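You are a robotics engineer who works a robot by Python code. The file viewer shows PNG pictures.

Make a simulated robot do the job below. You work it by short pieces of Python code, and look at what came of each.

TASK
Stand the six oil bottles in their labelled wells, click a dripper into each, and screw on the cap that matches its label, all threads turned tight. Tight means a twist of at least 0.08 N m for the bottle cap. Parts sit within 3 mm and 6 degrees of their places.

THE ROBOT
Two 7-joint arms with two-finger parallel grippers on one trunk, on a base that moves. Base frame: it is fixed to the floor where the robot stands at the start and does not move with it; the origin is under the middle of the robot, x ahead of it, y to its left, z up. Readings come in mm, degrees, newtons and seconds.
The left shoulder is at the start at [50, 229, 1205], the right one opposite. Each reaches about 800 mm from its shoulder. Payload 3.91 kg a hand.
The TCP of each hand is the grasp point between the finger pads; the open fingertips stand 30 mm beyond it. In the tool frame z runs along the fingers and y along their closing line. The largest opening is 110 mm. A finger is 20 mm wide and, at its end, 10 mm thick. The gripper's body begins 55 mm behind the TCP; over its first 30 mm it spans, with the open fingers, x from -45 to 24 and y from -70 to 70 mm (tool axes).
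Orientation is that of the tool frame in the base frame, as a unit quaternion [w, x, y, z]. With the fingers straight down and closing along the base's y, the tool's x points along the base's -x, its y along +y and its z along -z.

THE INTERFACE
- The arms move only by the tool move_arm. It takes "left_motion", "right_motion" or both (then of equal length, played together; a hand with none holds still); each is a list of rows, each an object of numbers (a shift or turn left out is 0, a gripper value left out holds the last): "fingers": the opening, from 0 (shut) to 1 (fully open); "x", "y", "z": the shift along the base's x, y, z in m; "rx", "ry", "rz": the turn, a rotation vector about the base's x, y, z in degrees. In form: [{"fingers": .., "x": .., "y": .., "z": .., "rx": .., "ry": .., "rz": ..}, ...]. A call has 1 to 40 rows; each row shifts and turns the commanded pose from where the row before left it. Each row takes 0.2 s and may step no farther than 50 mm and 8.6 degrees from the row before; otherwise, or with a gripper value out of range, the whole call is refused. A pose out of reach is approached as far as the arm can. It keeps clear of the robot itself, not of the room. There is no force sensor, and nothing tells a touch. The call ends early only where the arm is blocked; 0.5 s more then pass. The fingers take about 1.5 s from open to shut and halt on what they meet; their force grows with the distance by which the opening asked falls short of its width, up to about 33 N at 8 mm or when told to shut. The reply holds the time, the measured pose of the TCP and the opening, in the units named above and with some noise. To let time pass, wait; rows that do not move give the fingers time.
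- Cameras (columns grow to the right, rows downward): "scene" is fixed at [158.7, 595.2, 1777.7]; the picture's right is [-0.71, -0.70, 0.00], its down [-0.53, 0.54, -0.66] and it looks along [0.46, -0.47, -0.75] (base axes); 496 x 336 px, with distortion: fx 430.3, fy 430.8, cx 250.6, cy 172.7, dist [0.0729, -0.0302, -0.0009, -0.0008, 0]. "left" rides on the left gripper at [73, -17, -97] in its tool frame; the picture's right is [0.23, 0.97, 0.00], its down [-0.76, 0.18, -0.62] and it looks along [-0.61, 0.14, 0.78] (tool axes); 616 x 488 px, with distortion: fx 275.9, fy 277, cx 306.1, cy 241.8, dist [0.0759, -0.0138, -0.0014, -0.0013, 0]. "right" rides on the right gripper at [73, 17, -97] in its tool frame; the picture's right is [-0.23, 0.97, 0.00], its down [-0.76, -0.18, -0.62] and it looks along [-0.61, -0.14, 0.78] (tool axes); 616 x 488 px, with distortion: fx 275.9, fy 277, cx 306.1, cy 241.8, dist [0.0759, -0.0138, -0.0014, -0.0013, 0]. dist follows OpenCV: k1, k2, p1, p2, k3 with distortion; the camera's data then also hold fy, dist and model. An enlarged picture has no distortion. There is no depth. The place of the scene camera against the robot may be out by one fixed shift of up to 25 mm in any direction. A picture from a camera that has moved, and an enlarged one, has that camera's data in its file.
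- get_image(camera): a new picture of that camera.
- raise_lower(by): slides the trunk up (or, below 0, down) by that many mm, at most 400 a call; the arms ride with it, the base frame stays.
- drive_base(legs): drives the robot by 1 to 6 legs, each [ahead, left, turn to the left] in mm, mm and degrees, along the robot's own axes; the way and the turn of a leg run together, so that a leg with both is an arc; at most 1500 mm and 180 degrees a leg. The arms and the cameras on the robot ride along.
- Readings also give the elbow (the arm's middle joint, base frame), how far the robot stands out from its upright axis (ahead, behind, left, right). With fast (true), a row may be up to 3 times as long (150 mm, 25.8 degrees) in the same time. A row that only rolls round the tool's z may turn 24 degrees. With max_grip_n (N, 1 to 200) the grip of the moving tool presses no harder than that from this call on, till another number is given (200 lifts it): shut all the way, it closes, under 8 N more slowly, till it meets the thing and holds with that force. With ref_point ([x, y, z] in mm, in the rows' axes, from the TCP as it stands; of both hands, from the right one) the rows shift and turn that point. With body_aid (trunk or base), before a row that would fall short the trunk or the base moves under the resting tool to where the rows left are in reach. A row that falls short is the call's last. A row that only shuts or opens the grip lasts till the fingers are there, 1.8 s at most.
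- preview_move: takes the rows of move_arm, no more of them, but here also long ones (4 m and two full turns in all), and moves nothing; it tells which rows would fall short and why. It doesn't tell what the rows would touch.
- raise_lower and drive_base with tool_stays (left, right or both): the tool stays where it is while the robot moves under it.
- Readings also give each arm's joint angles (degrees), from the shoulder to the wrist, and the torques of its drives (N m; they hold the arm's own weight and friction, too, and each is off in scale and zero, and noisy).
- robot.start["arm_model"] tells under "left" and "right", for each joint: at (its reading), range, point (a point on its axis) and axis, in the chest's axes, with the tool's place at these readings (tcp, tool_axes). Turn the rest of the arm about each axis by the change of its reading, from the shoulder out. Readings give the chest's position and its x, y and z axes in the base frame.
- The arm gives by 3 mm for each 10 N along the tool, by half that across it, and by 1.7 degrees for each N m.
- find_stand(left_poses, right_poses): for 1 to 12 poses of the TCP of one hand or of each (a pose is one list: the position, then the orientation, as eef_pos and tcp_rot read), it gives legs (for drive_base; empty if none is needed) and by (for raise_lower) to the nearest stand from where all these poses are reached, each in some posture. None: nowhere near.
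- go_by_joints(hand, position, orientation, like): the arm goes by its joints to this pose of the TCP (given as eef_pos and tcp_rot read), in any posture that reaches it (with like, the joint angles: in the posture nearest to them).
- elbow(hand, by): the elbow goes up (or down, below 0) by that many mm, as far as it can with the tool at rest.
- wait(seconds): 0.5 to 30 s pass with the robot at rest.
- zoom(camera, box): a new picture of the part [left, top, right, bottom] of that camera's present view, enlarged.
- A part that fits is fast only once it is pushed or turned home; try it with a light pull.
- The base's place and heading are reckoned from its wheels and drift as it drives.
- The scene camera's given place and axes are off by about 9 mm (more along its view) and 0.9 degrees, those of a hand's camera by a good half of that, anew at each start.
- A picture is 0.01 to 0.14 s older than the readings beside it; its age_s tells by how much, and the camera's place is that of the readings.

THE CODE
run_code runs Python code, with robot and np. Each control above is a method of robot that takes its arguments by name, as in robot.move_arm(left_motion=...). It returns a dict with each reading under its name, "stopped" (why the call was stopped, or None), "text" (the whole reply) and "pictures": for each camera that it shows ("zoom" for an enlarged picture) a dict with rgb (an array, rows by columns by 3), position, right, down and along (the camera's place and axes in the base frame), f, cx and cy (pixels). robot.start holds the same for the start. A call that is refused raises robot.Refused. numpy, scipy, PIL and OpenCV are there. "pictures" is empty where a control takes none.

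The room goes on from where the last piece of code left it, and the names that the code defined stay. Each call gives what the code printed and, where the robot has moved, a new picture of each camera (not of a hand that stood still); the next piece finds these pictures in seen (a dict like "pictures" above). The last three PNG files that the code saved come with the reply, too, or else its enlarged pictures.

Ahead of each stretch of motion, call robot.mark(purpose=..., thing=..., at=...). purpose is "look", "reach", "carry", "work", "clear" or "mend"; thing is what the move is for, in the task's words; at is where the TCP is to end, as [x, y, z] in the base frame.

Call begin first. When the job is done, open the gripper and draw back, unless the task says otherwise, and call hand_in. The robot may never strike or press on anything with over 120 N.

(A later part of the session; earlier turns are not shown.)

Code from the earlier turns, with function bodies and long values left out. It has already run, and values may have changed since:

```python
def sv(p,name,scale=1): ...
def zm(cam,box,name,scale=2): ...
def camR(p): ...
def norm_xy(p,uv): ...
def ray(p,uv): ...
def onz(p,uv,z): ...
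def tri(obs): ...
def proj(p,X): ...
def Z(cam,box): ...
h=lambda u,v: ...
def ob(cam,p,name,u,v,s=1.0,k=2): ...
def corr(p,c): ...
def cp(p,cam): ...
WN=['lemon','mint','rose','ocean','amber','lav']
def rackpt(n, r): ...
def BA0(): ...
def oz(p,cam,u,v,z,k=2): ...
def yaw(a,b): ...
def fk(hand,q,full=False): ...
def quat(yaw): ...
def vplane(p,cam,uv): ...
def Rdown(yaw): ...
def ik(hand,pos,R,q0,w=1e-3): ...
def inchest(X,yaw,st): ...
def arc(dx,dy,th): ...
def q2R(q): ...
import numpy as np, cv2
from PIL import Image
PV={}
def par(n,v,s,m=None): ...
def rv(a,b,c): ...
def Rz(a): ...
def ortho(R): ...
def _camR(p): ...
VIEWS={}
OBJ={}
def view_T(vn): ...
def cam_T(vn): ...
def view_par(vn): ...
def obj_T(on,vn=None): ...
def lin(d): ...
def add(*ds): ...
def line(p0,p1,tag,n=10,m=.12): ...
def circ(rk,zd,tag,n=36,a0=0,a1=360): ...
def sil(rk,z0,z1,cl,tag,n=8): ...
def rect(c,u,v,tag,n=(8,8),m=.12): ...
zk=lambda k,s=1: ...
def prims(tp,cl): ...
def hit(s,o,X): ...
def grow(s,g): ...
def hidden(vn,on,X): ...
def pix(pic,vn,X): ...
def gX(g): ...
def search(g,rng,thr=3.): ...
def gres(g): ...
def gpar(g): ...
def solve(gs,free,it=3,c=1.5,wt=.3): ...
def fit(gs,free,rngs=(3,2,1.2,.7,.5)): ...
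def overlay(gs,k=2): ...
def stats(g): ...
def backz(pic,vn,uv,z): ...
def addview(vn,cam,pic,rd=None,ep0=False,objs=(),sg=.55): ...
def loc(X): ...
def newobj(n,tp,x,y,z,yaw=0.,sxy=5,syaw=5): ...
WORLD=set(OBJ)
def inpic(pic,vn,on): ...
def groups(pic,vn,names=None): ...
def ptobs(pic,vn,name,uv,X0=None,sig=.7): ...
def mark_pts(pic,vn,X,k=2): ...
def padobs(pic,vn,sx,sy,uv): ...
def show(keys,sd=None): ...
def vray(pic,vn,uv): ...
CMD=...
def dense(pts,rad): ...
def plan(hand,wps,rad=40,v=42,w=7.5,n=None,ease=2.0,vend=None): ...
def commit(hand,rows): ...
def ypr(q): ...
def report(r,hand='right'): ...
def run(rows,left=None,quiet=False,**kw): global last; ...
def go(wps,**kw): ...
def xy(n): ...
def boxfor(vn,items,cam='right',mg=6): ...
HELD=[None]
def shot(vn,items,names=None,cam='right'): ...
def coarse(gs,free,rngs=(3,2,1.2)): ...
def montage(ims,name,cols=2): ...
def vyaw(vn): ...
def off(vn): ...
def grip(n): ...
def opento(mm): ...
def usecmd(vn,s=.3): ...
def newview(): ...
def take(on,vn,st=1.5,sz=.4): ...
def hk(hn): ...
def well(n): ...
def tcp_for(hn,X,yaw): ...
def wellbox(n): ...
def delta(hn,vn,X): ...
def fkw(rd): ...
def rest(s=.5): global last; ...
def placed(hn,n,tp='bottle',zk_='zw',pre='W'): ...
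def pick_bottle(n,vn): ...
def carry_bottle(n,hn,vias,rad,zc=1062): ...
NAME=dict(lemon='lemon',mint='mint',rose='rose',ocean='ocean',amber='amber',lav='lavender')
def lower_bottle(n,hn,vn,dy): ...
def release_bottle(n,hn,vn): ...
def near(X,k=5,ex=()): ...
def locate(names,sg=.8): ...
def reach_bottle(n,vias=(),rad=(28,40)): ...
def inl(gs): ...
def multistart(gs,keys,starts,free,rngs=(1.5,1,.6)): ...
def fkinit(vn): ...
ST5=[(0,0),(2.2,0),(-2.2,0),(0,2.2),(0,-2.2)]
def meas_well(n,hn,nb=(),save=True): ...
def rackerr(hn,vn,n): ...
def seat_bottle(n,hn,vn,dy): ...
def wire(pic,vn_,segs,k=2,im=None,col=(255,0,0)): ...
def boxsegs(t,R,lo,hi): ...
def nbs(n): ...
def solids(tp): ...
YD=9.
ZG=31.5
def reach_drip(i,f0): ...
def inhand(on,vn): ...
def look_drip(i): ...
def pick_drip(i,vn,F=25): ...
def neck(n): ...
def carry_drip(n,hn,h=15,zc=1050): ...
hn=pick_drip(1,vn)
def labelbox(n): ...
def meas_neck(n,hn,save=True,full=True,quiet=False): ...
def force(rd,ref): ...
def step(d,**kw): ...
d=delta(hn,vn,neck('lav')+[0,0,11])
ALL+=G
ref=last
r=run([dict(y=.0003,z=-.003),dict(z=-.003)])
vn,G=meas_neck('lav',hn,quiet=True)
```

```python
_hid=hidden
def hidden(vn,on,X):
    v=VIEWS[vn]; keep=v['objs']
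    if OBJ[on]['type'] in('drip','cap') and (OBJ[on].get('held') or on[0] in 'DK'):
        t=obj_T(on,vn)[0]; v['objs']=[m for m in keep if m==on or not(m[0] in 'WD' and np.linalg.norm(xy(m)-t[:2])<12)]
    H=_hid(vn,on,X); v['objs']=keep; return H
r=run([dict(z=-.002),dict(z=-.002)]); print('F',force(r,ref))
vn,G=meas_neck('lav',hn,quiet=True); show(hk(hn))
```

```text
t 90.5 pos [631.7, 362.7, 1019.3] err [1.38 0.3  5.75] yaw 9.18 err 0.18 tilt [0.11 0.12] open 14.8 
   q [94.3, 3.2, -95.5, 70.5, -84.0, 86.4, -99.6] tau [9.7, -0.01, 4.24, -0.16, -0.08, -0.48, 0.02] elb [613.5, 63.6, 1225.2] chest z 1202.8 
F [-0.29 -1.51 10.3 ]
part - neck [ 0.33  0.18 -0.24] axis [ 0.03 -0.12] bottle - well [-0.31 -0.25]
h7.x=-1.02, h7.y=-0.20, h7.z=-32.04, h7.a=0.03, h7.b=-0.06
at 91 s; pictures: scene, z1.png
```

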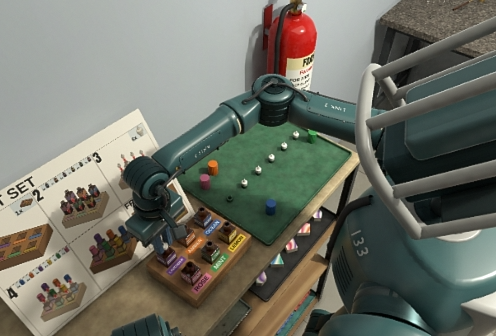

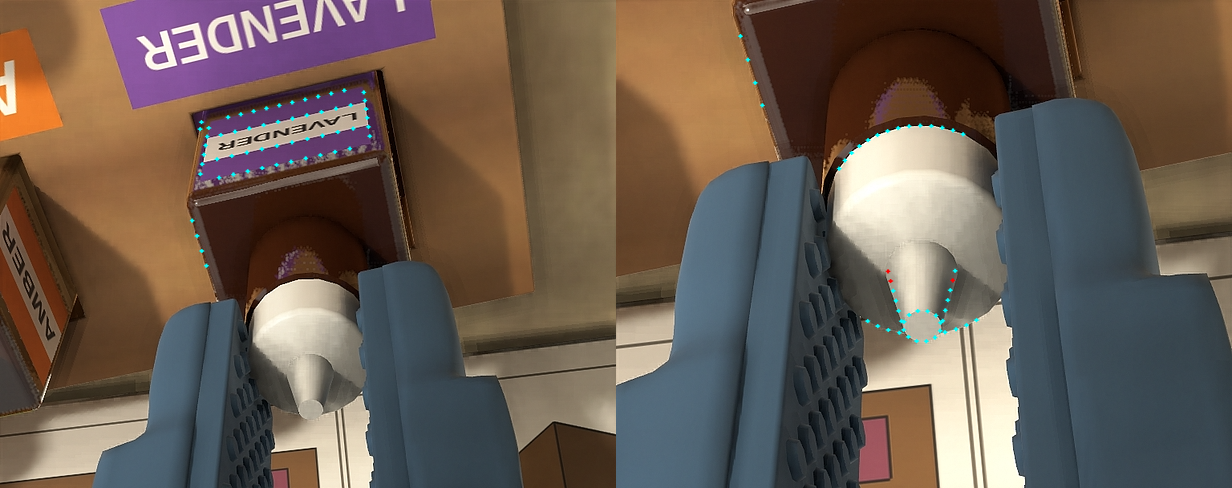

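```python
def lifted(n,hn,save=True):
    """height of the bottle over its well's floor, from its label"""
    vn=newview(); usecmd(vn,1.); e=fkinit(vn); on='W'+n; Gr=[]
    for m in [n]+[m for m in WN if m!=n and WN.index(m)//3==WN.index(n)//3]: Gr+=shot(vn,[labelbox(m)],['rack'])
    for g in Gr: g['skip']=('well',)
    multistart(Gr,[vn+'.x',vn+'.y'],ST5[:3],lambda k:k.startswith(vn+'.') and k[-1] in 'xyz'); fit(Gr,lambda k:k.startswith(vn+'.'),(.6,.4))
    t,R=obj_T(hn,vn); up=t[2]-neck(n)[2]-.35
    par('T.x',t[0],.3);par('T.y',t[1],.3);par('T.z',PV['zw'],3);par('T.c',PV[on+'.c'],1); OBJ['T']=dict(type='bottle',p=['T.x','T.y','T.z',0.,0.,'T.c'])
    VIEWS[vn]['objs'].remove(on); Gb=shot(vn,[on],['T'])
    sc=multistart(Gb,['T.z'],[(0,),(up/2,),(up,)],lambda k:k.startswith('T.'),(1,.6,.4))
    print('dripper up %.2f, bottle up %.2f'%(up,PV['T.z']-PV['zw']),sc,stats(Gb[0]))
    if save: sv(overlay(Gb,1),'z1.png')
    return up,PV['T.z']-PV['zw']
r=run([dict(z=.004),dict(z=.004),dict(z=.0025)]); print('F',force(r,ref))
up,bu=lifted('lav',hn)
```

```text
t 91.6 pos [631.1, 362.3, 1023.9] err [ 0.78 -0.1  -0.15] yaw 9.29 err 0.29 tilt [0.09 0.35] open 14.8 
   q [94.8, 3.5, -95.1, 70.9, -83.6, 86.9, -99.5] tau [14.71, 0.78, 8.27, -0.18, 0.05, 0.15, 0.03] elb [611.0, 62.3, 1231.1] chest z 1203.3 
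F [ 0.43  1.16 -2.77]
dripper up 4.69, bottle up 4.54 [62, 61, 27] v37/T n=62 med=0.04 in=0.98
at 92 s; pictures: scene, right, z1.png
```

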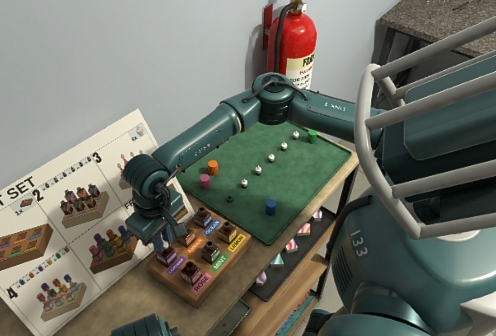

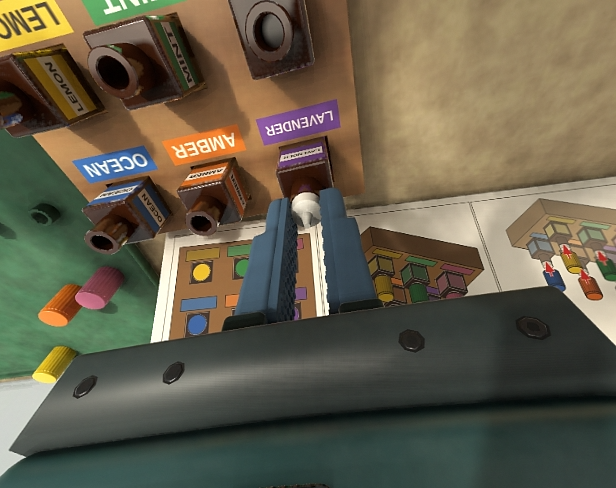

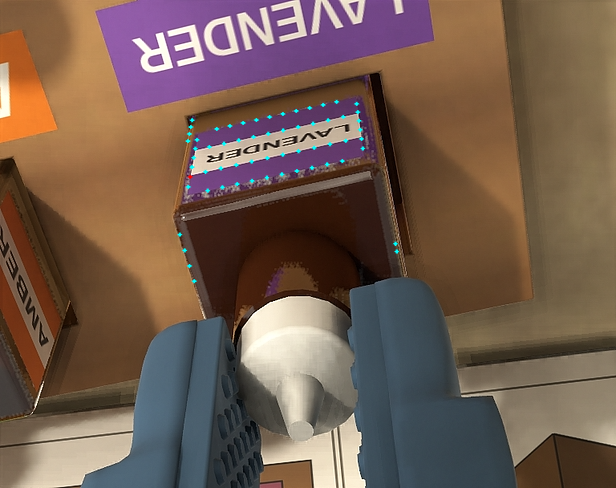

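```python
par('zdn',PV['zw']+PV['bn']+.35,.3)
def release_drip(n,up):
    run([dict(z=-(up+.8)/2e3),dict(z=-(up+.8)/2e3)],quiet=True); print('F',force(last,ref))
    p=CMD['right']['p']; robot.mark(purpose='clear',thing='dripper in the %s bottle'%NAME[n],at=[float(p[0]),float(p[1]),1050])
    run([{'fingers':30/110}],quiet=True)
    OBJ['D'+n]=dict(type='drip',p=['W'+n+'.x','W'+n+'.y','zdn',0.,0.,0.]); WORLD.add('D'+n); HELD[0]=None
def xy(n): p=OBJ[n]['p']; return np.array([PV[p[0]],PV[p[1]]])
def near(X,k=5,ex=()):
    L=sorted([(np.linalg.norm(xy(m)-X[:2]),m) for m in WORLD if m!='rack' and m not in ex]); return [m for _,m in L[:k]]
def reach_drip(i,f0=30,zc=1056):
    b=xy('d%d'%i);c=CMD['right'];p=c['p']
    robot.mark(purpose='reach',thing='dripper',at=[float(b[0]),float(b[1]),float(PV['zd']+ZG)])
    go([(p[0],p[1],zc,c['yaw'],f0),(*b,zc-8,YD,30),(*b,PV['zd']+ZG+.3,YD,30)],rad=[15,70],v=36,ease=3)
    return look_drip(i)
release_drip('lav',up)
vn,G=reach_drip(2)
```

```text
F [-0.01 -0.02 -1.21]
t 96.1 pos [684.7, 69.3, 940.8] err [ 1.75 -1.18  1.25] yaw 9.29 err 0.29 tilt [0.09 0.35] open 29.7 
   q [87.9, 55.5, -101.1, 108.4, -95.0, 78.3, -113.0] tau [10.8, 0.3, 7.93, 0.64, -0.07, -0.1, 0.04] elb [597.9, -211.8, 1194.2] chest z 1203.8 
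fk says [ 1.36 -0.1   0.22] [153, 150, 130, 88, 53]
v38.x=1.18(0.09), v38.y=-0.49(0.05), v38.z=0.30(0.12), v38.a=0.00(0.06), v38.b=-0.00(0.07), v38.c=-0.00(0.05)
['v38/d2 n=80 med=0.03 in=0.97', 'v38/d3 n=77 med=0.03 in=0.99', 'v38/Camber n=0 med=0.00 in=0.00', 'v38/Crose n=0 med=0.00 in=0.00']
in hand [ -0.94   0.61 -32.11]
at 96 s; pictures: scene, right, z1.png
```

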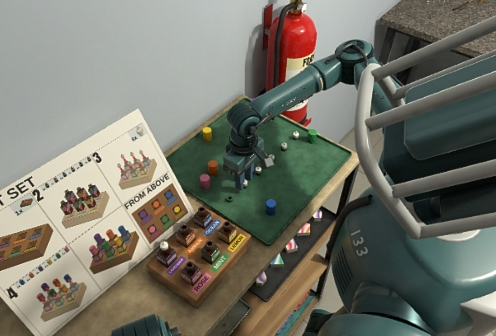

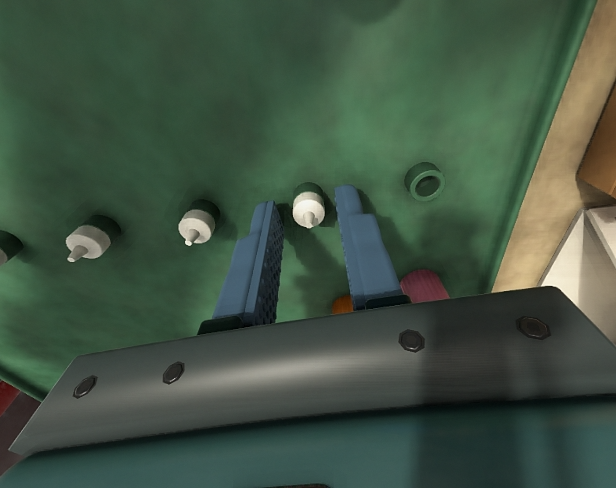

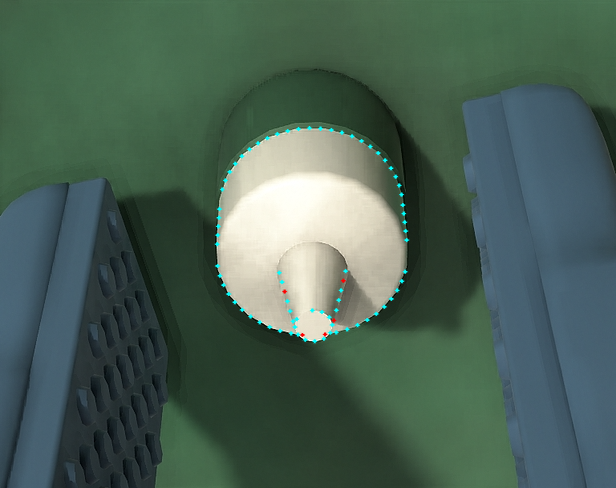

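```python
ALL+=G
def centre_drip(i,vn):
    e=inhand('d%d'%i,vn)-[0,-.25,-31.7]
    if abs(e[1])>1.1 or abs(e[2])>1.1 or abs(e[0])>3.5:
        d=Rz(YD)@[0 if abs(e[0])<3.5 else e[0],e[1]*.85,e[2]*.85]; step(d); vn,G=look_drip(i); ALL.extend(G)
    return vn
vn=centre_drip(2,vn); hn=pick_drip(2,vn)
r=carry_drip('rose',hn,h=13.5,zc=1052)
vn,G=meas_neck('rose',hn)
```

```text
t 97.1 pos [684.7, 69.4, 940.9] err [ 1.75 -1.08  1.35] yaw 9.29 err 0.29 tilt [0.1  0.24] open 14.7 
   q [87.9, 55.5, -101.1, 108.4, -95.0, 78.3, -113.0] tau [10.51, 0.3, 8.08, 0.54, -0.03, 0.01, 0.01] elb [597.9, -211.8, 1194.2] chest z 1203.8 
opening 14.7
t 100.9 pos [558.3, 351.4, 1031.8] err [-1.48 -1.57 -0.37] yaw 9.29 err 0.29 tilt [0.1  0.24] open 14.7 
   q [96.8, 4.4, -94.8, 85.9, -82.7, 86.2, -85.5] tau [12.36, 0.68, 8.04, -0.17, -0.09, -0.15, 0.04] elb [609.4, 58.6, 1239.1] chest z 1203.2 
fk says [-0.84 -0.12 -1.15] [98, 52, 41]
v39.x=-0.64(0.11), v39.y=-0.13(0.10), v39.z=-0.67(0.16), v39.a=0.00(0.05), v39.b=0.02(0.06), v39.c=-0.00(0.03)
h8.x=-1.08(0.20), h8.y=-0.19(0.15), h8.z=-32.11(0.34), h8.a=0.36(0.53), h8.b=0.00(0.45)
Wrose.x=558.92(0.06), Wrose.y=352.38(0.07), Wrose.c=8.95(0.22)
['v39/rack n=30 med=0.02 in=1.00', 'v39/rack n=35 med=0.01 in=1.00', 'v39/rack n=34 med=0.01 in=1.00', 'v39/Wrose n=85 med=0.04 in=0.96', 'v39/h8 n=46 med=0.03 in=1.00', 'v39/Wrose n=30 med=0.03 in=1.00']
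part - neck [-0.94  0.14 12.83] axis [ 0.27 -0.43] bottle - well [-0.25  0.7 ]
at 101 s; pictures: scene, right, z1.png
```

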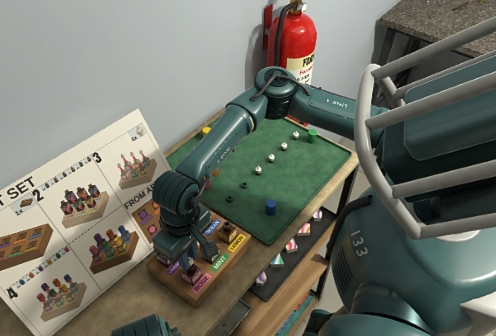

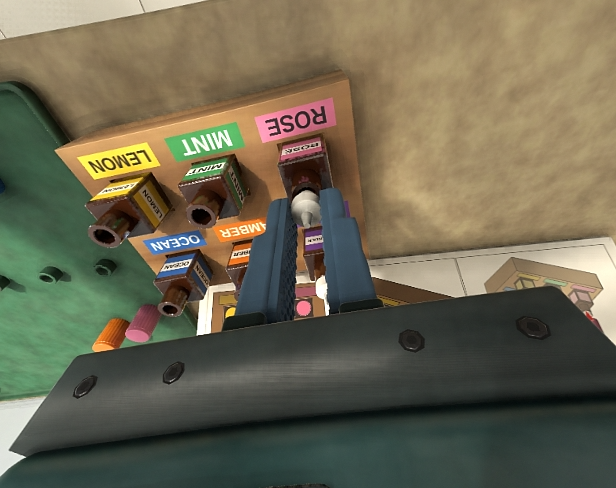

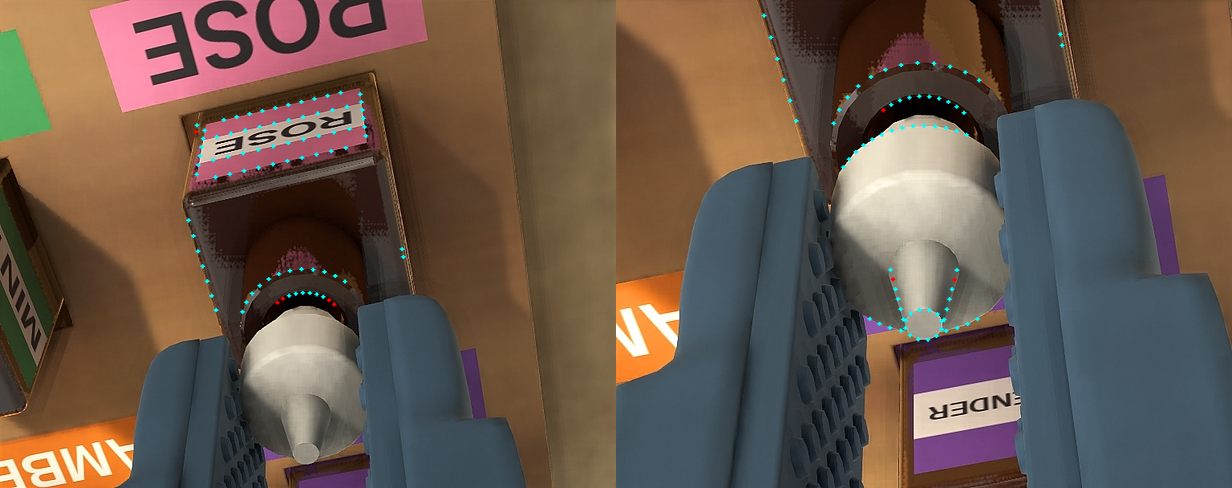

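```python
ALL+=G
def gap(n,hn,vn):
    e=Rz(-YD)@(obj_T(hn,vn)[0]-neck(n)); return e[2]+e[0]/.55-.35
def insert_drip(n,hn,vn):
    global ref
    for i in range(2):
        e=obj_T(hn,vn)[0]-neck(n)
        if np.linalg.norm(e[:2])<1.3: break
        step([-e[0]*.8,-e[1]*.8,min(0,11-e[2])],quiet=True); vn,G=meas_neck(n,hn,quiet=True)
    e=obj_T(hn,vn)[0]-neck(n); assert np.linalg.norm(e[:2])<1.5
    ref=last; dz=4.5-e[2]; k=.75
    run([dict(x=-e[0]*k/1e3,y=-e[1]*k/1e3,z=min(0,10.5-e[2])/1e3)]+[dict(z=(dz-min(0,10.5-e[2]))/2e3)]*2,quiet=True)
    F=force(last,ref); print('F',F); vn,G=meas_neck(n,hn,quiet=True); e=obj_T(hn,vn)[0]-neck(n)
    assert F[2]<3 and e[2]<6.5 and abs(PV[hn+'.b'])<2.5
    p=CMD['right']['p']; robot.mark(purpose='work',thing='dripper in the %s bottle'%NAME[n],at=[float(p[0]),float(p[1]),float(p[2]-e[2])])
    dz=-(e[2]-.35)-7
    run([dict(z=dz*f/1e3) for f in(.35,.3,.2,.15)],quiet=True); F=force(last,ref); print('pressed F',F)
    vn,G=meas_neck(n,hn,quiet=True); g_=gap(n,hn,vn); print('gap %.2f'%g_); show(hk(hn))
    assert abs(g_)<.45
    run([dict(z=.004),dict(z=.004),dict(z=.002)],quiet=True)
    im=np.array(Image.open('z1.png')); up,bu=lifted(n,hn); montage([im[:,616:],np.array(Image.open('z1.png'))],'z1.png')
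    return up,bu
up,bu=insert_drip('rose',hn,vn)
```

```text
F [ 0.21  0.08 -0.9 ]
part - neck [-0.23 -0.25  5.06] axis [ 0.28 -0.37] bottle - well [-0.42  0.69]
pressed F [-1.21 -0.14 15.23]
part - neck [0.27 0.04 0.04] axis [ 0.12 -0.35] bottle - well [-0.14  0.65]
gap 0.19
h8.x=-1.04, h8.y=-0.21, h8.z=-32.13, h8.a=0.04, h8.b=-0.03
dripper up 1.61, bottle up 1.64 [60, 59, 59] v42/T n=60 med=0.02 in=1.00
at 104 s; pictures: scene, right, z1.png
```

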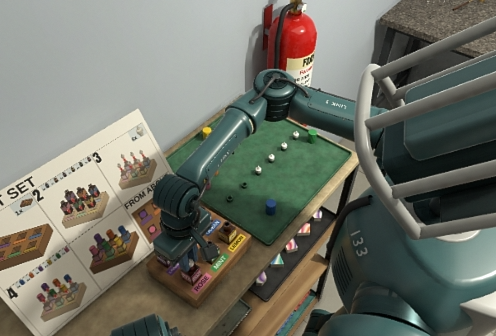

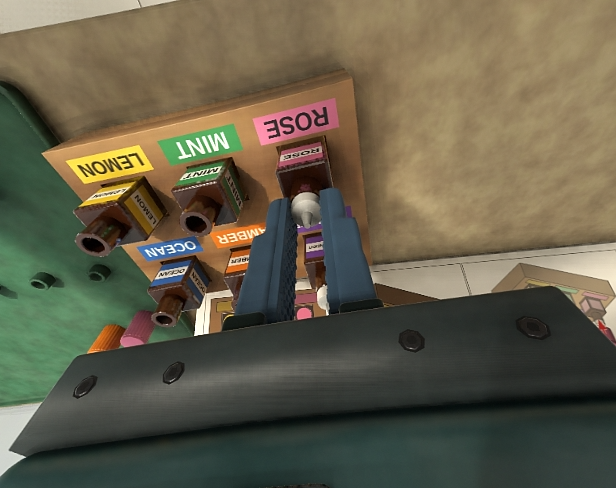

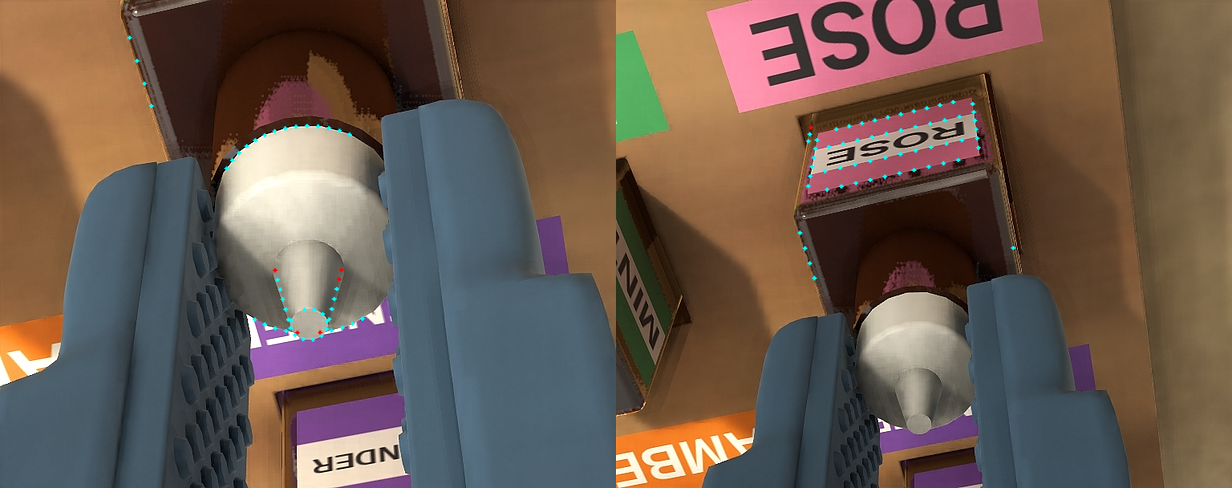

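```python
def release_drip(n,up):
    run([dict(z=-(up+1.5)/2e3),dict(z=-(up+1.5)/2e3)],quiet=True); print('F',force(last,ref))
    p=CMD['right']['p']; robot.mark(purpose='clear',thing='dripper in the %s bottle'%NAME[n],at=[float(p[0]),float(p[1]),1050])
    run([{'fingers':30/110}],quiet=True)
    OBJ['D'+n]=dict(type='drip',p=['W'+n+'.x','W'+n+'.y','zdn',0.,0.,0.]); WORLD.add('D'+n); HELD[0]=None
def next_drip(i,n,zc=1052):
    vn,G=reach_drip(i); ALL.extend(G); im=np.array(Image.open('z1.png')); sv(im,'z2.png')
    vn=centre_drip(i,vn); hn=pick_drip(i,vn); assert 13.5<last['right_opening']<16.5
    carry_drip(n,hn,h=13.5,zc=zc)
    vn,G=meas_neck(n,hn); return hn,vn,G
release_drip('rose',up)
hn,vn,G=next_drip(3,'amber')
```

```text
F [-0.02  0.73 -0.74]
t 108.9 pos [690.1, 11.3, 940.2] err [0.82 0.53 0.65] yaw 8.83 err -0.17 tilt [-0.02  0.23] open 29.7 
   q [89.1, 65.1, -102.7, 110.5, -94.9, 77.6, -120.1] tau [9.86, 0.38, 7.97, 0.57, -0.05, -0.06, 0.01] elb [566.5, -252.9, 1196.8] chest z 1203.4 
fk says [1.78 1.65 0.26] [230, 228, 228, 74, 63]
v43.x=1.28(0.08), v43.y=1.30(0.04), v43.z=0.33(0.12), v43.a=0.02(0.05), v43.b=0.01(0.07), v43.c=-0.00(0.03)
['v43/d3 n=79 med=0.03 in=1.00', 'v43/d4 n=79 med=0.04 in=0.99', 'v43/d5 n=77 med=0.03 in=1.00', 'v43/Camber n=0 med=0.00 in=0.00']
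in hand [ -1.31  -1.12 -32.13]
t 110.1 pos [689.8, 10.8, 940.5] err [0.52 0.03 0.95] yaw 9.18 err 0.18 tilt [-0.02  0.23] open 14.9 
   q [89.1, 65.3, -102.6, 110.7, -95.0, 77.6, -120.4] tau [9.09, 0.11, 7.98, 0.46, -0.03, -0.02, 0.0] elb [566.5, -252.9, 1196.8] chest z 1203.4 
opening 14.9
t 114.0 pos [640.3, 301.7, 1033.4] err [-0.91 -0.3   1.2 ] yaw 9.29 err 0.29 tilt [-0.03  0.34] open 14.9 
   q [96.0, 15.1, -94.6, 83.9, -83.6, 87.6, -98.0] tau [14.07, 0.73, 8.36, -0.15, -0.04, -0.08, 0.04] elb [629.0, 2.0, 1232.5] chest z 1202.7 
fk says [-0.04  0.11  0.24] [91, 48, 40]
v44.x=-0.00(0.11), v44.y=0.39(0.11), v44.z=0.35(0.15), v44.a=-0.00(0.06), v44.b=0.02(0.06), v44.c=-0.01(0.03)
h9.x=-1.33(0.20), h9.y=-0.17(0.14), h9.z=-32.16(0.34), h9.a=-0.32(0.51), h9.b=-0.33(0.45)
Wamber.x=640.06(0.05), Wamber.y=301.01(0.08), Wamber.c=8.87(0.23)
['v44/rack n=30 med=0.00 in=1.00', 'v44/rack n=31 med=0.01 in=1.00', 'v44/rack n=30 med=0.01 in=1.00', 'v44/Wamber n=90 med=0.03 in=0.98', 'v44/h9 n=48 med=0.04 in=1.00', 'v44/Wamber n=35 med=0.05 in=0.97']
part - neck [-0.29  0.98 13.84] axis [-0.11  0.31] bottle - well [ 0.1 -0.6]
at 114 s; pictures: scene, right, z2.png, z1.png
```

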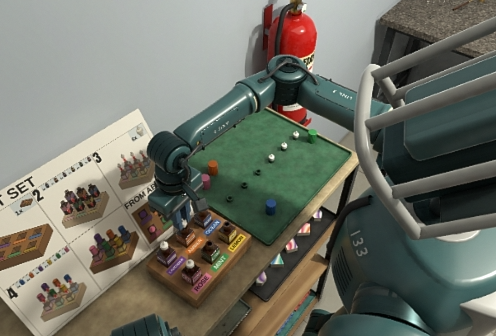

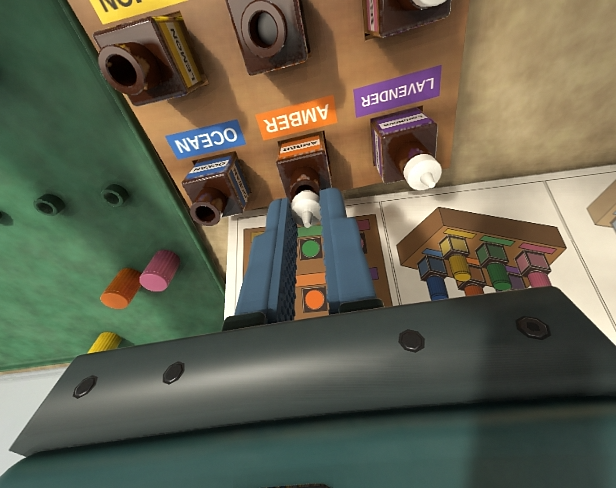

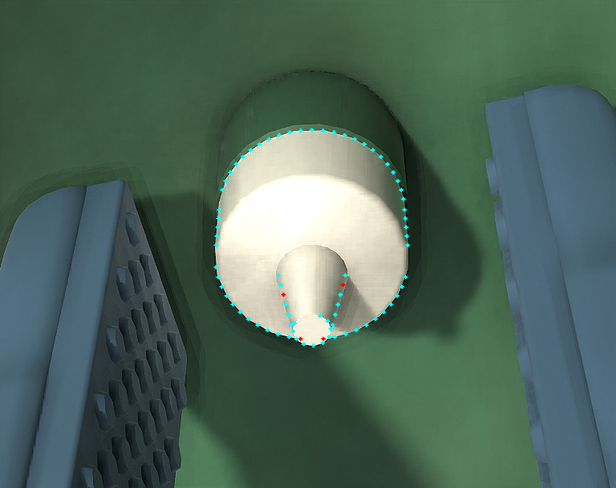

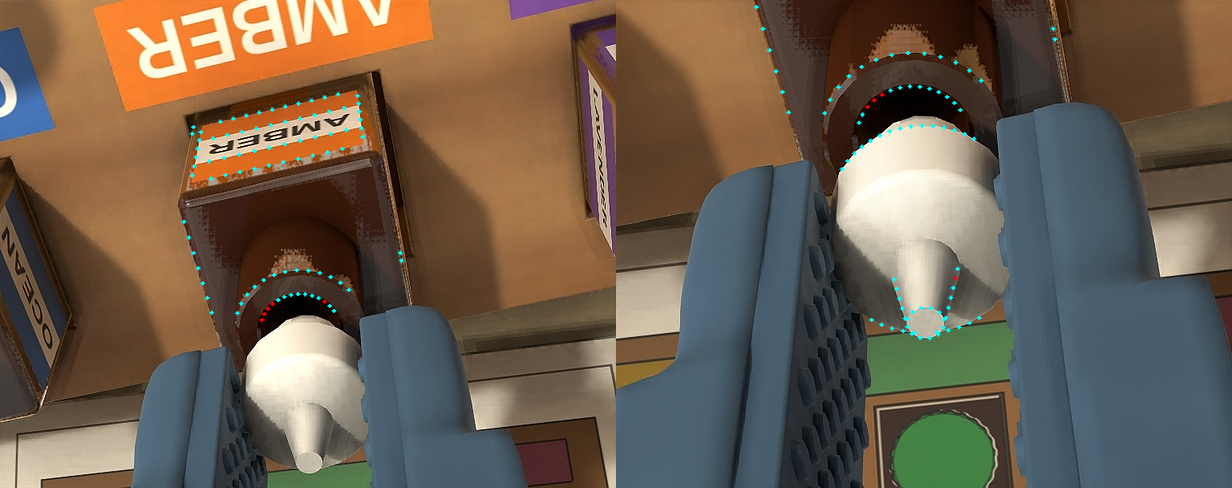

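```python
ALL+=G
Gx=shot(vn,['Wlav','Dlav']); sv(Gx[0]['pic'],'z2.png')
up,bu=insert_drip('amber',hn,vn)
```

```text
F [-0.01 -0.06  0.93]
part - neck [ 0.05 -0.4   4.09] axis [0.15 0.14] bottle - well [ 0.17 -0.84]
pressed F [-1.25 -0.96 14.02]
part - neck [0.18 0.19 0.15] axis [-0.01 -0.12] bottle - well [ 0.19 -0.63]
gap 0.19
h9.x=-1.30, h9.y=-0.14, h9.z=-32.24, h9.a=-0.17, h9.b=-0.21
dripper up 2.25, bottle up 2.25 [61, 61, 61] v47/T n=61 med=0.02 in=1.00
at 117 s; pictures: scene, right, z2.png, z1.png
```

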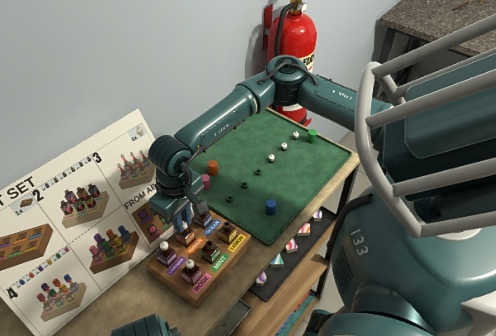

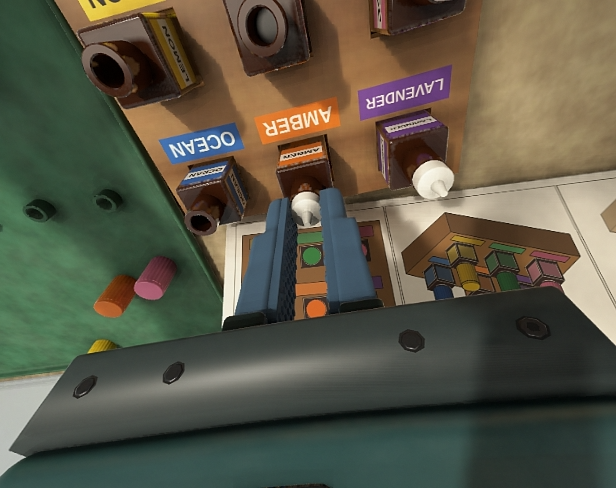

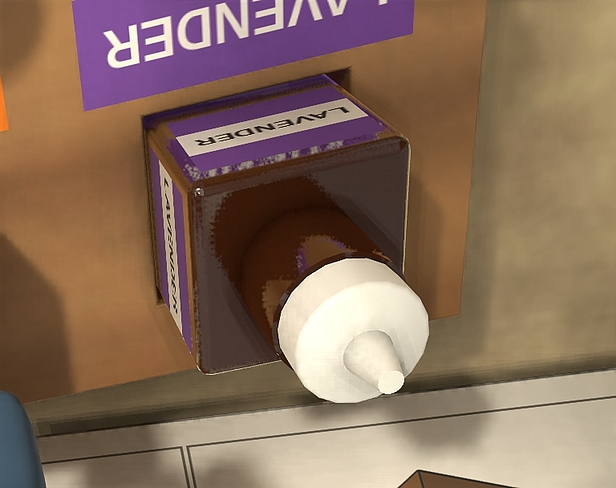

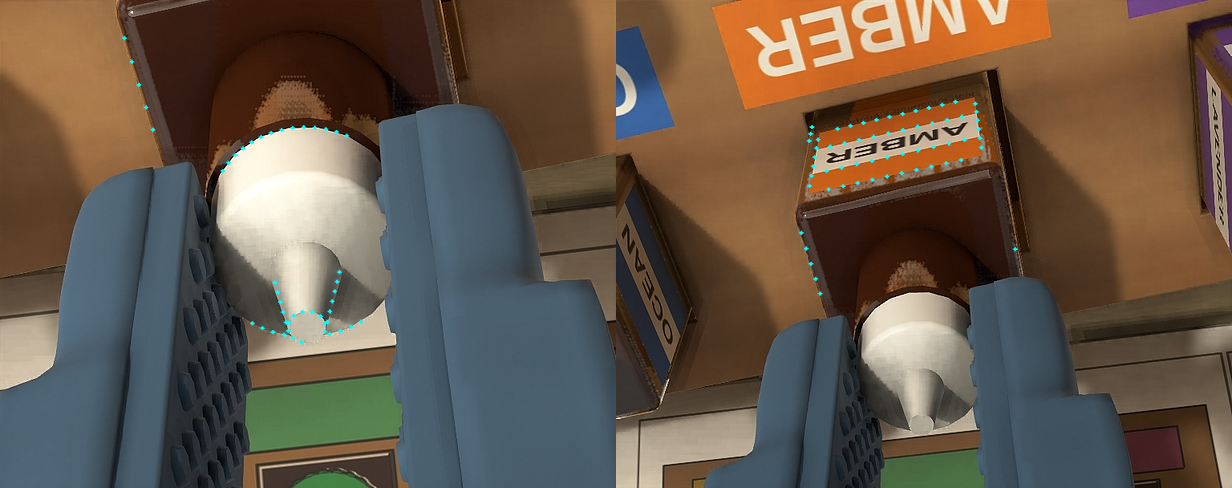

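```python
release_drip('amber',up)
hn,vn,G=next_drip(4,'mint')
```

```text
F [-0.17 -0.55  2.08]
t 122.0 pos [694.3, -49.3, 940.3] err [-1.37 -0.33  0.75] yaw 8.83 err -0.17 tilt [-0.02  0.23] open 29.8 
   q [87.9, 74.9, -102.2, 110.9, -95.5, 77.1, -129.3] tau [7.88, 0.6, 7.78, 0.56, -0.02, -0.08, 0.03] elb [531.4, -292.7, 1199.4] chest z 1207.9 
fk says [-0.31 -1.4   0.57] [253, 252, 143, 99, 84]
v48.x=-0.75(0.08), v48.y=-1.36(0.04), v48.z=0.10(0.11), v48.a=0.00(0.05), v48.b=0.02(0.06), v48.c=0.00(0.03)
['v48/d4 n=77 med=0.04 in=0.99', 'v48/d5 n=77 med=0.04 in=1.00', 'v48/d6 n=77 med=0.04 in=1.00', 'v48/Cmint n=36 med=0.13 in=0.81']
in hand [  1.07   1.22 -31.9 ]
t 122.4 pos [695.6, -48.4, 939.3] err [ 0.13 -0.67 -0.08] yaw 8.83 err -0.17 tilt [-0.01  0.11] open 29.8 
   q [87.8, 74.7, -102.1, 110.9, -95.5, 77.1, -129.1] tau [7.84, 0.22, 8.14, 0.33, -0.02, 0.02, 0.03] elb [530.9, -291.0, 1202.6] chest z 1207.9 
fk says [-0.22 -1.21  0.64] [254, 253, 120, 110, 100]
v49.x=-0.64(0.08), v49.y=-1.12(0.04), v49.z=0.16(0.12), v49.a=-0.01(0.05), v49.b=0.03(0.06), v49.c=-0.01(0.03)
['v49/d4 n=78 med=0.04 in=0.99', 'v49/d5 n=78 med=0.04 in=1.00', 'v49/d6 n=77 med=0.04 in=1.00', 'v49/Cmint n=36 med=0.10 in=0.83']
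in hand [  0.89  -0.27 -31.79]
t 123.5 pos [695.6, -48.5, 939.3] err [ 0.13 -0.77 -0.08] yaw 8.83 err -0.17 tilt [-0.01  0.11] open 14.5 
   q [87.8, 74.6, -102.1, 110.9, -95.5, 77.1, -129.1] tau [8.11, 0.34, 7.91, 0.62, 0.02, 0.0, 0.01] elb [530.9, -291.0, 1202.6] chest z 1207.9 
opening 14.5
t 127.7 pos [569.3, 288.3, 1031.7] err [ 1.8  -1.44 -0.15] yaw 8.83 err -0.17 tilt [0.11 0.12] open 14.9 
   q [97.5, 16.4, -95.3, 99.5, -83.2, 85.6, -83.5] tau [12.17, 0.76, 8.35, -0.13, -0.02, -0.12, 0.0] elb [630.3, -7.8, 1245.0] chest z 1205.0 
fk says [ 1.16 -0.97  0.58] [91, 47, 35]
v50.x=1.22(0.11), v50.y=-0.88(0.11), v50.z=0.15(0.12), v50.a=-0.02(0.06), v50.b=0.02(0.06), v50.c=-0.05(0.03)
h10.x=0.82(0.21), h10.y=-0.08(0.15), h10.z=-31.82(0.34), h10.a=0.25(0.54), h10.b=-0.23(0.48)
Wmint.x=568.40(0.05), Wmint.y=289.52(0.07), Wmint.c=8.87(0.24)
['v50/rack n=30 med=0.01 in=1.00', 'v50/rack n=32 med=0.01 in=1.00', 'v50/rack n=30 med=0.01 in=1.00', 'v50/Wmint n=91 med=0.03 in=0.93', 'v50/h10 n=44 med=0.02 in=1.00', 'v50/Wmint n=34 med=0.03 in=0.88']
part - neck [ 1.07 -0.6  13.62] axis [-0.03 -0.31] bottle - well [-0.43 -0.88]
at 128 s; pictures: scene, right, z2.png, z1.png
```

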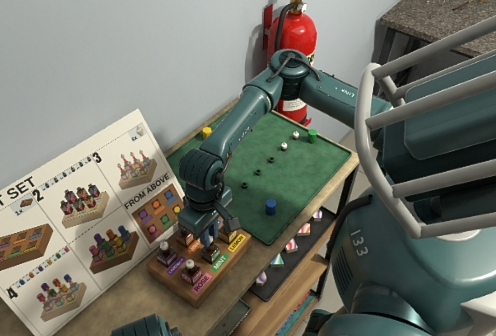

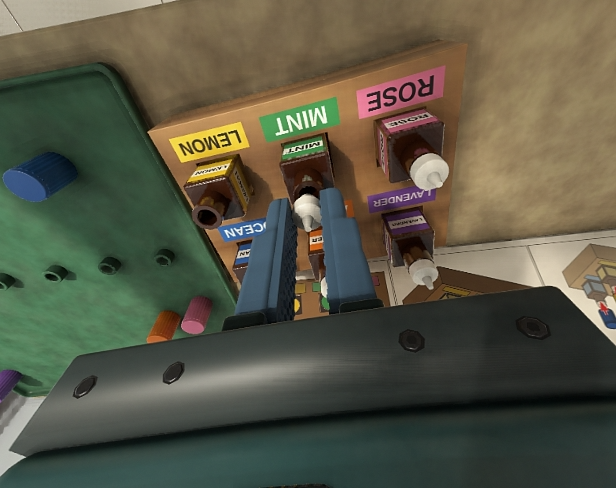

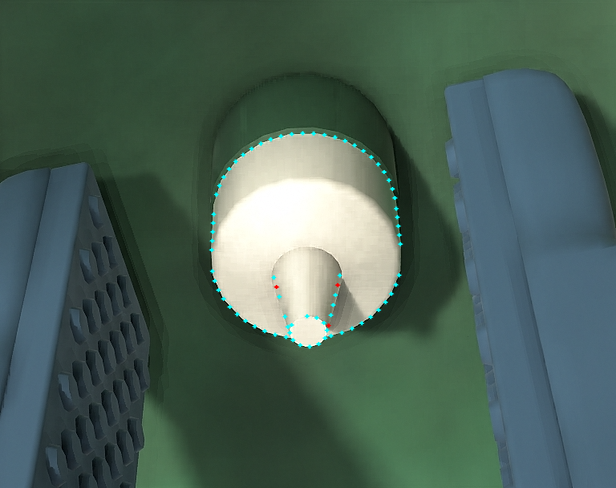

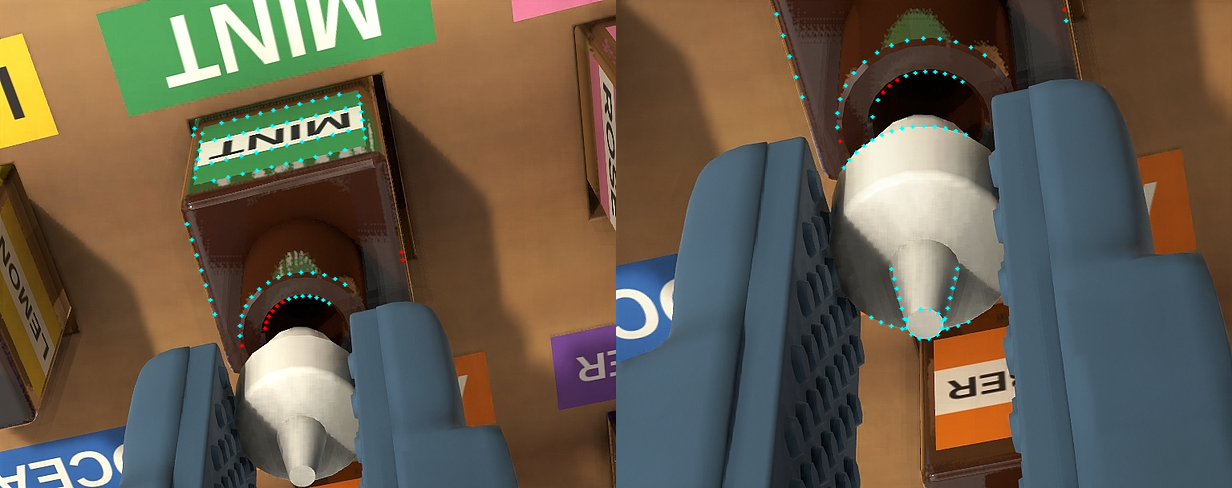

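```python
ALL+=G
up,bu=insert_drip('mint',hn,vn)
```

```text
F [ 0.1  -0.66  0.79]
part - neck [-0.92  0.34  5.04] axis [-0.09 -0.21] bottle - well [-0.82 -0.93]
pressed F [ 0.66 -1.77 17.24]
part - neck [0.14 0.16 0.11] axis [0.01 0.16] bottle - well [-0.6  -0.64]
gap 0.06
h10.x=0.83, h10.y=-0.13, h10.z=-31.81, h10.a=-0.34, h10.b=0.08
dripper up 1.52, bottle up 1.76 [57, 57, 56] v53/T n=58 med=0.12 in=0.98
at 131 s; pictures: scene, right, z1.png
```

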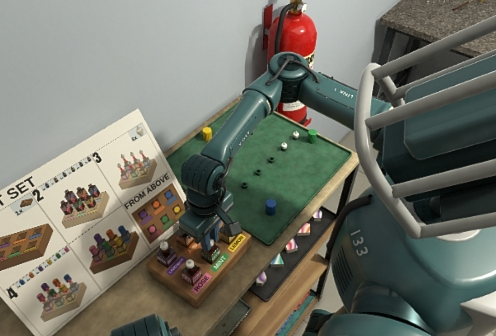

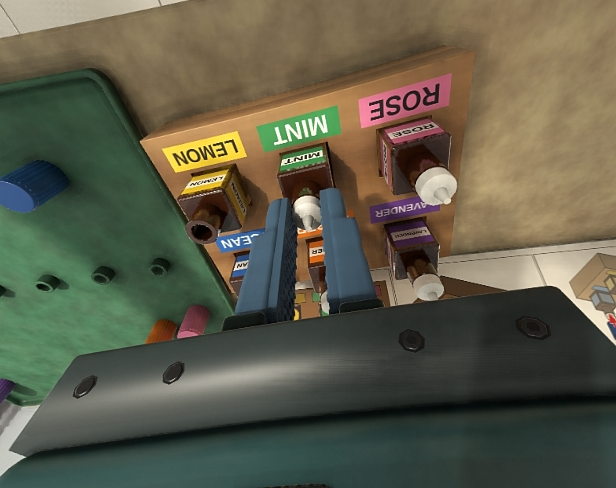

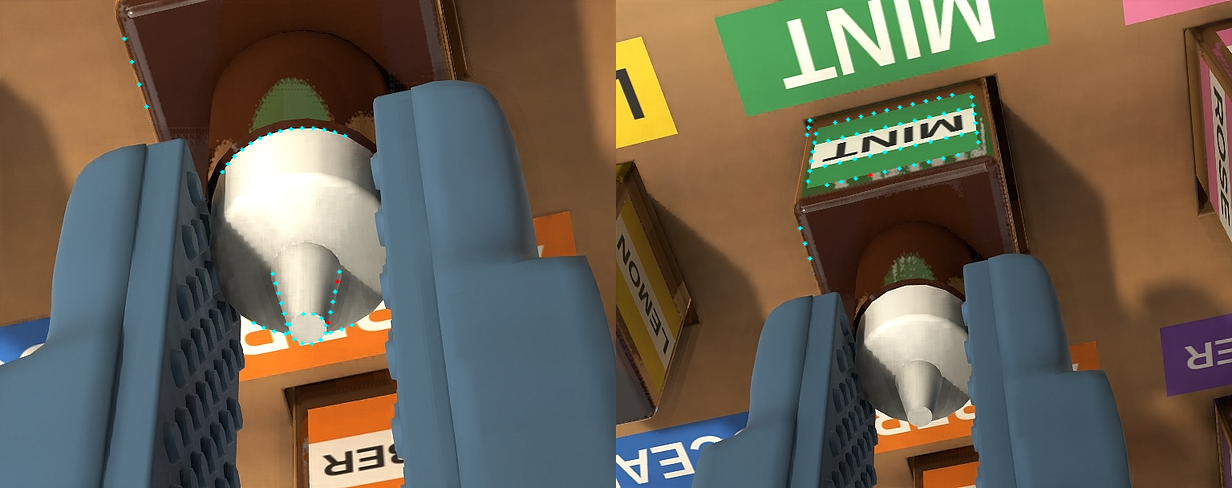

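```python
release_drip('mint',up)
hn,vn,G=next_drip(5,'ocean')
```

```text
F [0.06 0.73 0.85]
t 136.0 pos [702.3, -110.4, 939.4] err [ 0.27 -1.71 -0.15] yaw 8.83 err -0.17 tilt [ 0.01 -0.11] open 29.8 
   q [84.9, 83.0, -98.5, 108.9, -95.1, 77.4, -139.6] tau [6.63, 0.56, 7.95, 0.32, -0.04, -0.09, 0.0] elb [494.8, -319.4, 1200.0] chest z 1205.7 
fk says [-0.17 -0.9   0.75] [220, 220, 220, 88, 71]
v54.x=-0.44(0.07), v54.y=-1.52(0.04), v54.z=0.35(0.08), v54.a=0.00(0.06), v54.b=0.01(0.06), v54.c=-0.00(0.04)
['v54/d5 n=78 med=0.03 in=1.00', 'v54/d6 n=77 med=0.04 in=1.00', 'v54/Cmint n=72 med=0.04 in=0.96', 'v54/Clav n=0 med=0.00 in=0.00']
in hand [  0.6    1.45 -32.15]
t 136.5 pos [702.2, -108.2, 941.0] err [ 0.4  -0.94  1.83] yaw 8.83 err -0.17 tilt [ 0.01 -0.11] open 29.8 
   q [84.8, 82.9, -98.4, 109.0, -95.2, 77.4, -139.3] tau [6.71, 0.61, 8.26, 0.59, -0.04, 0.04, 0.05] elb [494.8, -317.9, 1196.8] chest z 1205.7 
fk says [-0.05 -1.35  1.1 ] [219, 215, 108, 98, 70]
v55.x=-0.33(0.07), v55.y=-1.28(0.04), v55.z=0.58(0.09), v55.a=0.01(0.06), v55.b=0.01(0.06), v55.c=-0.02(0.04)
['v55/d5 n=78 med=0.04 in=0.99', 'v55/d6 n=77 med=0.03 in=1.00', 'v55/Cmint n=72 med=0.04 in=0.97', 'v55/Clav n=0 med=0.00 in=0.00']
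in hand [  0.45  -0.22 -32.  ]
t 137.4 pos [702.2, -108.2, 941.0] err [ 0.4  -0.94  1.83] yaw 8.83 err -0.17 tilt [ 0.01 -0.11] open 14.8 
   q [84.8, 82.8, -98.4, 109.0, -95.2, 77.4, -139.2] tau [6.97, 0.84, 7.95, 0.5, -0.02, -0.05, 0.01] elb [493.6, -317.8, 1198.7] chest z 1205.7 
opening 14.8
t 141.4 pos [647.6, 240.8, 1032.5] err [-1.47 -0.62  0.43] yaw 8.83 err -0.17 tilt [ 0.01 -0.11] open 14.8 
   q [97.2, 26.3, -95.8, 95.3, -83.9, 86.8, -97.6] tau [12.9, 0.56, 8.27, -0.16, -0.05, -0.11, 0.03] elb [631.7, -57.7, 1234.6] chest z 1203.5 
fk says [-1.29  0.07  0.82] [90, 48, 39]
v56.x=-1.05(0.12), v56.y=-0.12(0.11), v56.z=0.44(0.18), v56.a=0.00(0.06), v56.b=0.03(0.06), v56.c=-0.02(0.03)
h11.x=0.61(0.21), h11.y=-0.19(0.15), h11.z=-31.97(0.34), h11.a=0.16(0.54), h11.b=0.15(0.48)
Wocean.x=649.57(0.06), Wocean.y=241.11(0.09), Wocean.c=9.21(0.24)
['v56/rack n=30 med=0.01 in=1.00', 'v56/rack n=30 med=0.01 in=1.00', 'v56/rack n=30 med=0.01 in=1.00', 'v56/Wocean n=86 med=0.04 in=0.98', 'v56/h11 n=44 med=0.03 in=1.00', 'v56/Wocean n=30 med=0.07 in=0.97']
part - neck [-0.88  0.09 13.98] axis [ 0.09 -0.12] bottle - well [-0.04  0.78]
at 141 s; pictures: scene, right, z2.png, z1.png
```

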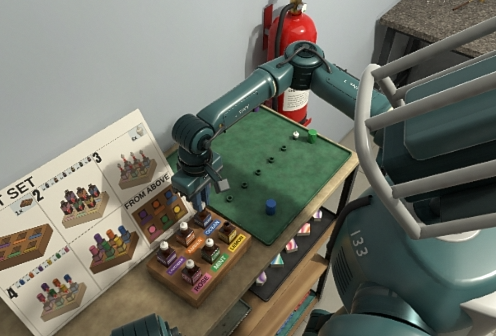

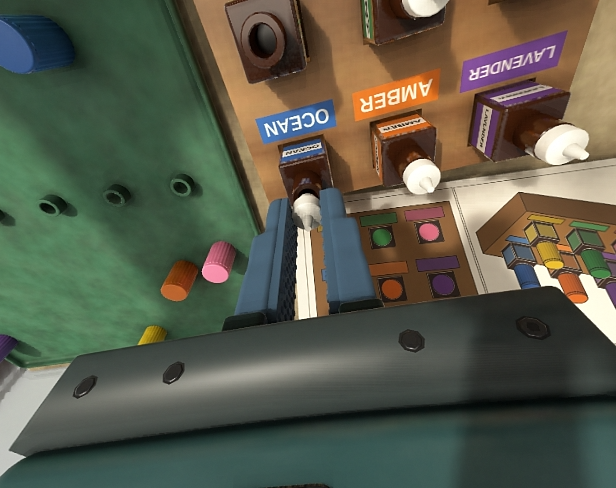

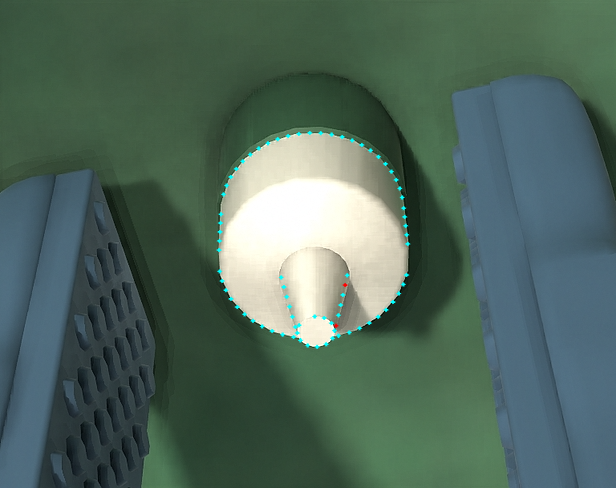

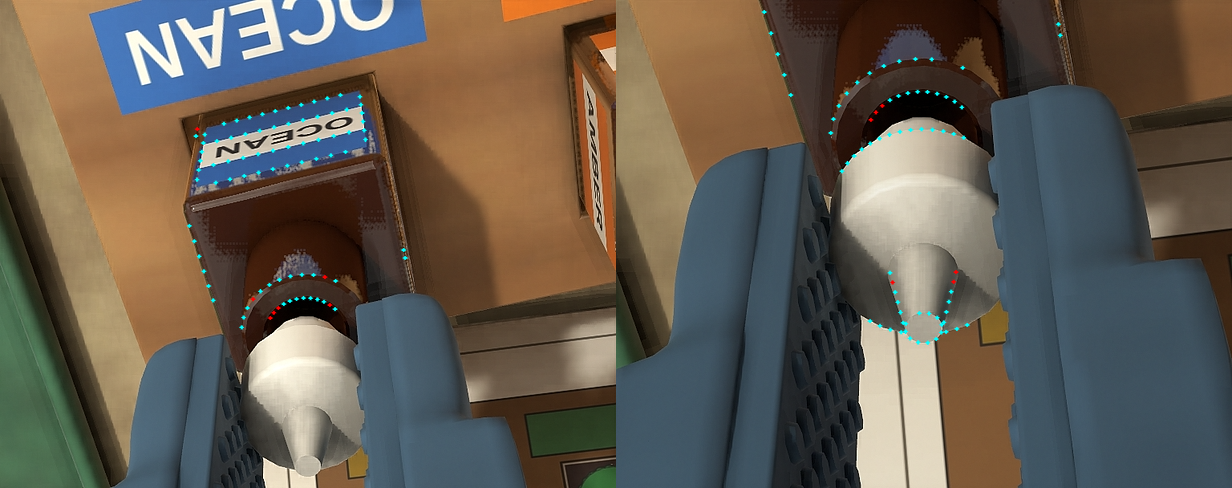

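```python
ALL+=G
up,bu=insert_drip('ocean',hn,vn)
```

```text
F [-0.1  -0.32  0.4 ]
part - neck [ 0.73 -0.04  4.07] axis [ 0.01 -0.16] bottle - well [0.33 0.72]
pressed F [ 0.57 -0.06 13.88]
part - neck [ 0.27  0.05 -0.16] axis [-0.14 -0.43] bottle - well [-0.19  0.73]
gap -0.00
h11.x=0.62, h11.y=-0.19, h11.z=-31.98, h11.a=0.17, h11.b=0.21
dripper up 2.67, bottle up 2.65 [58, 58, 58] v59/T n=59 med=0.03 in=1.00
at 144 s; pictures: scene, right, z1.png
```

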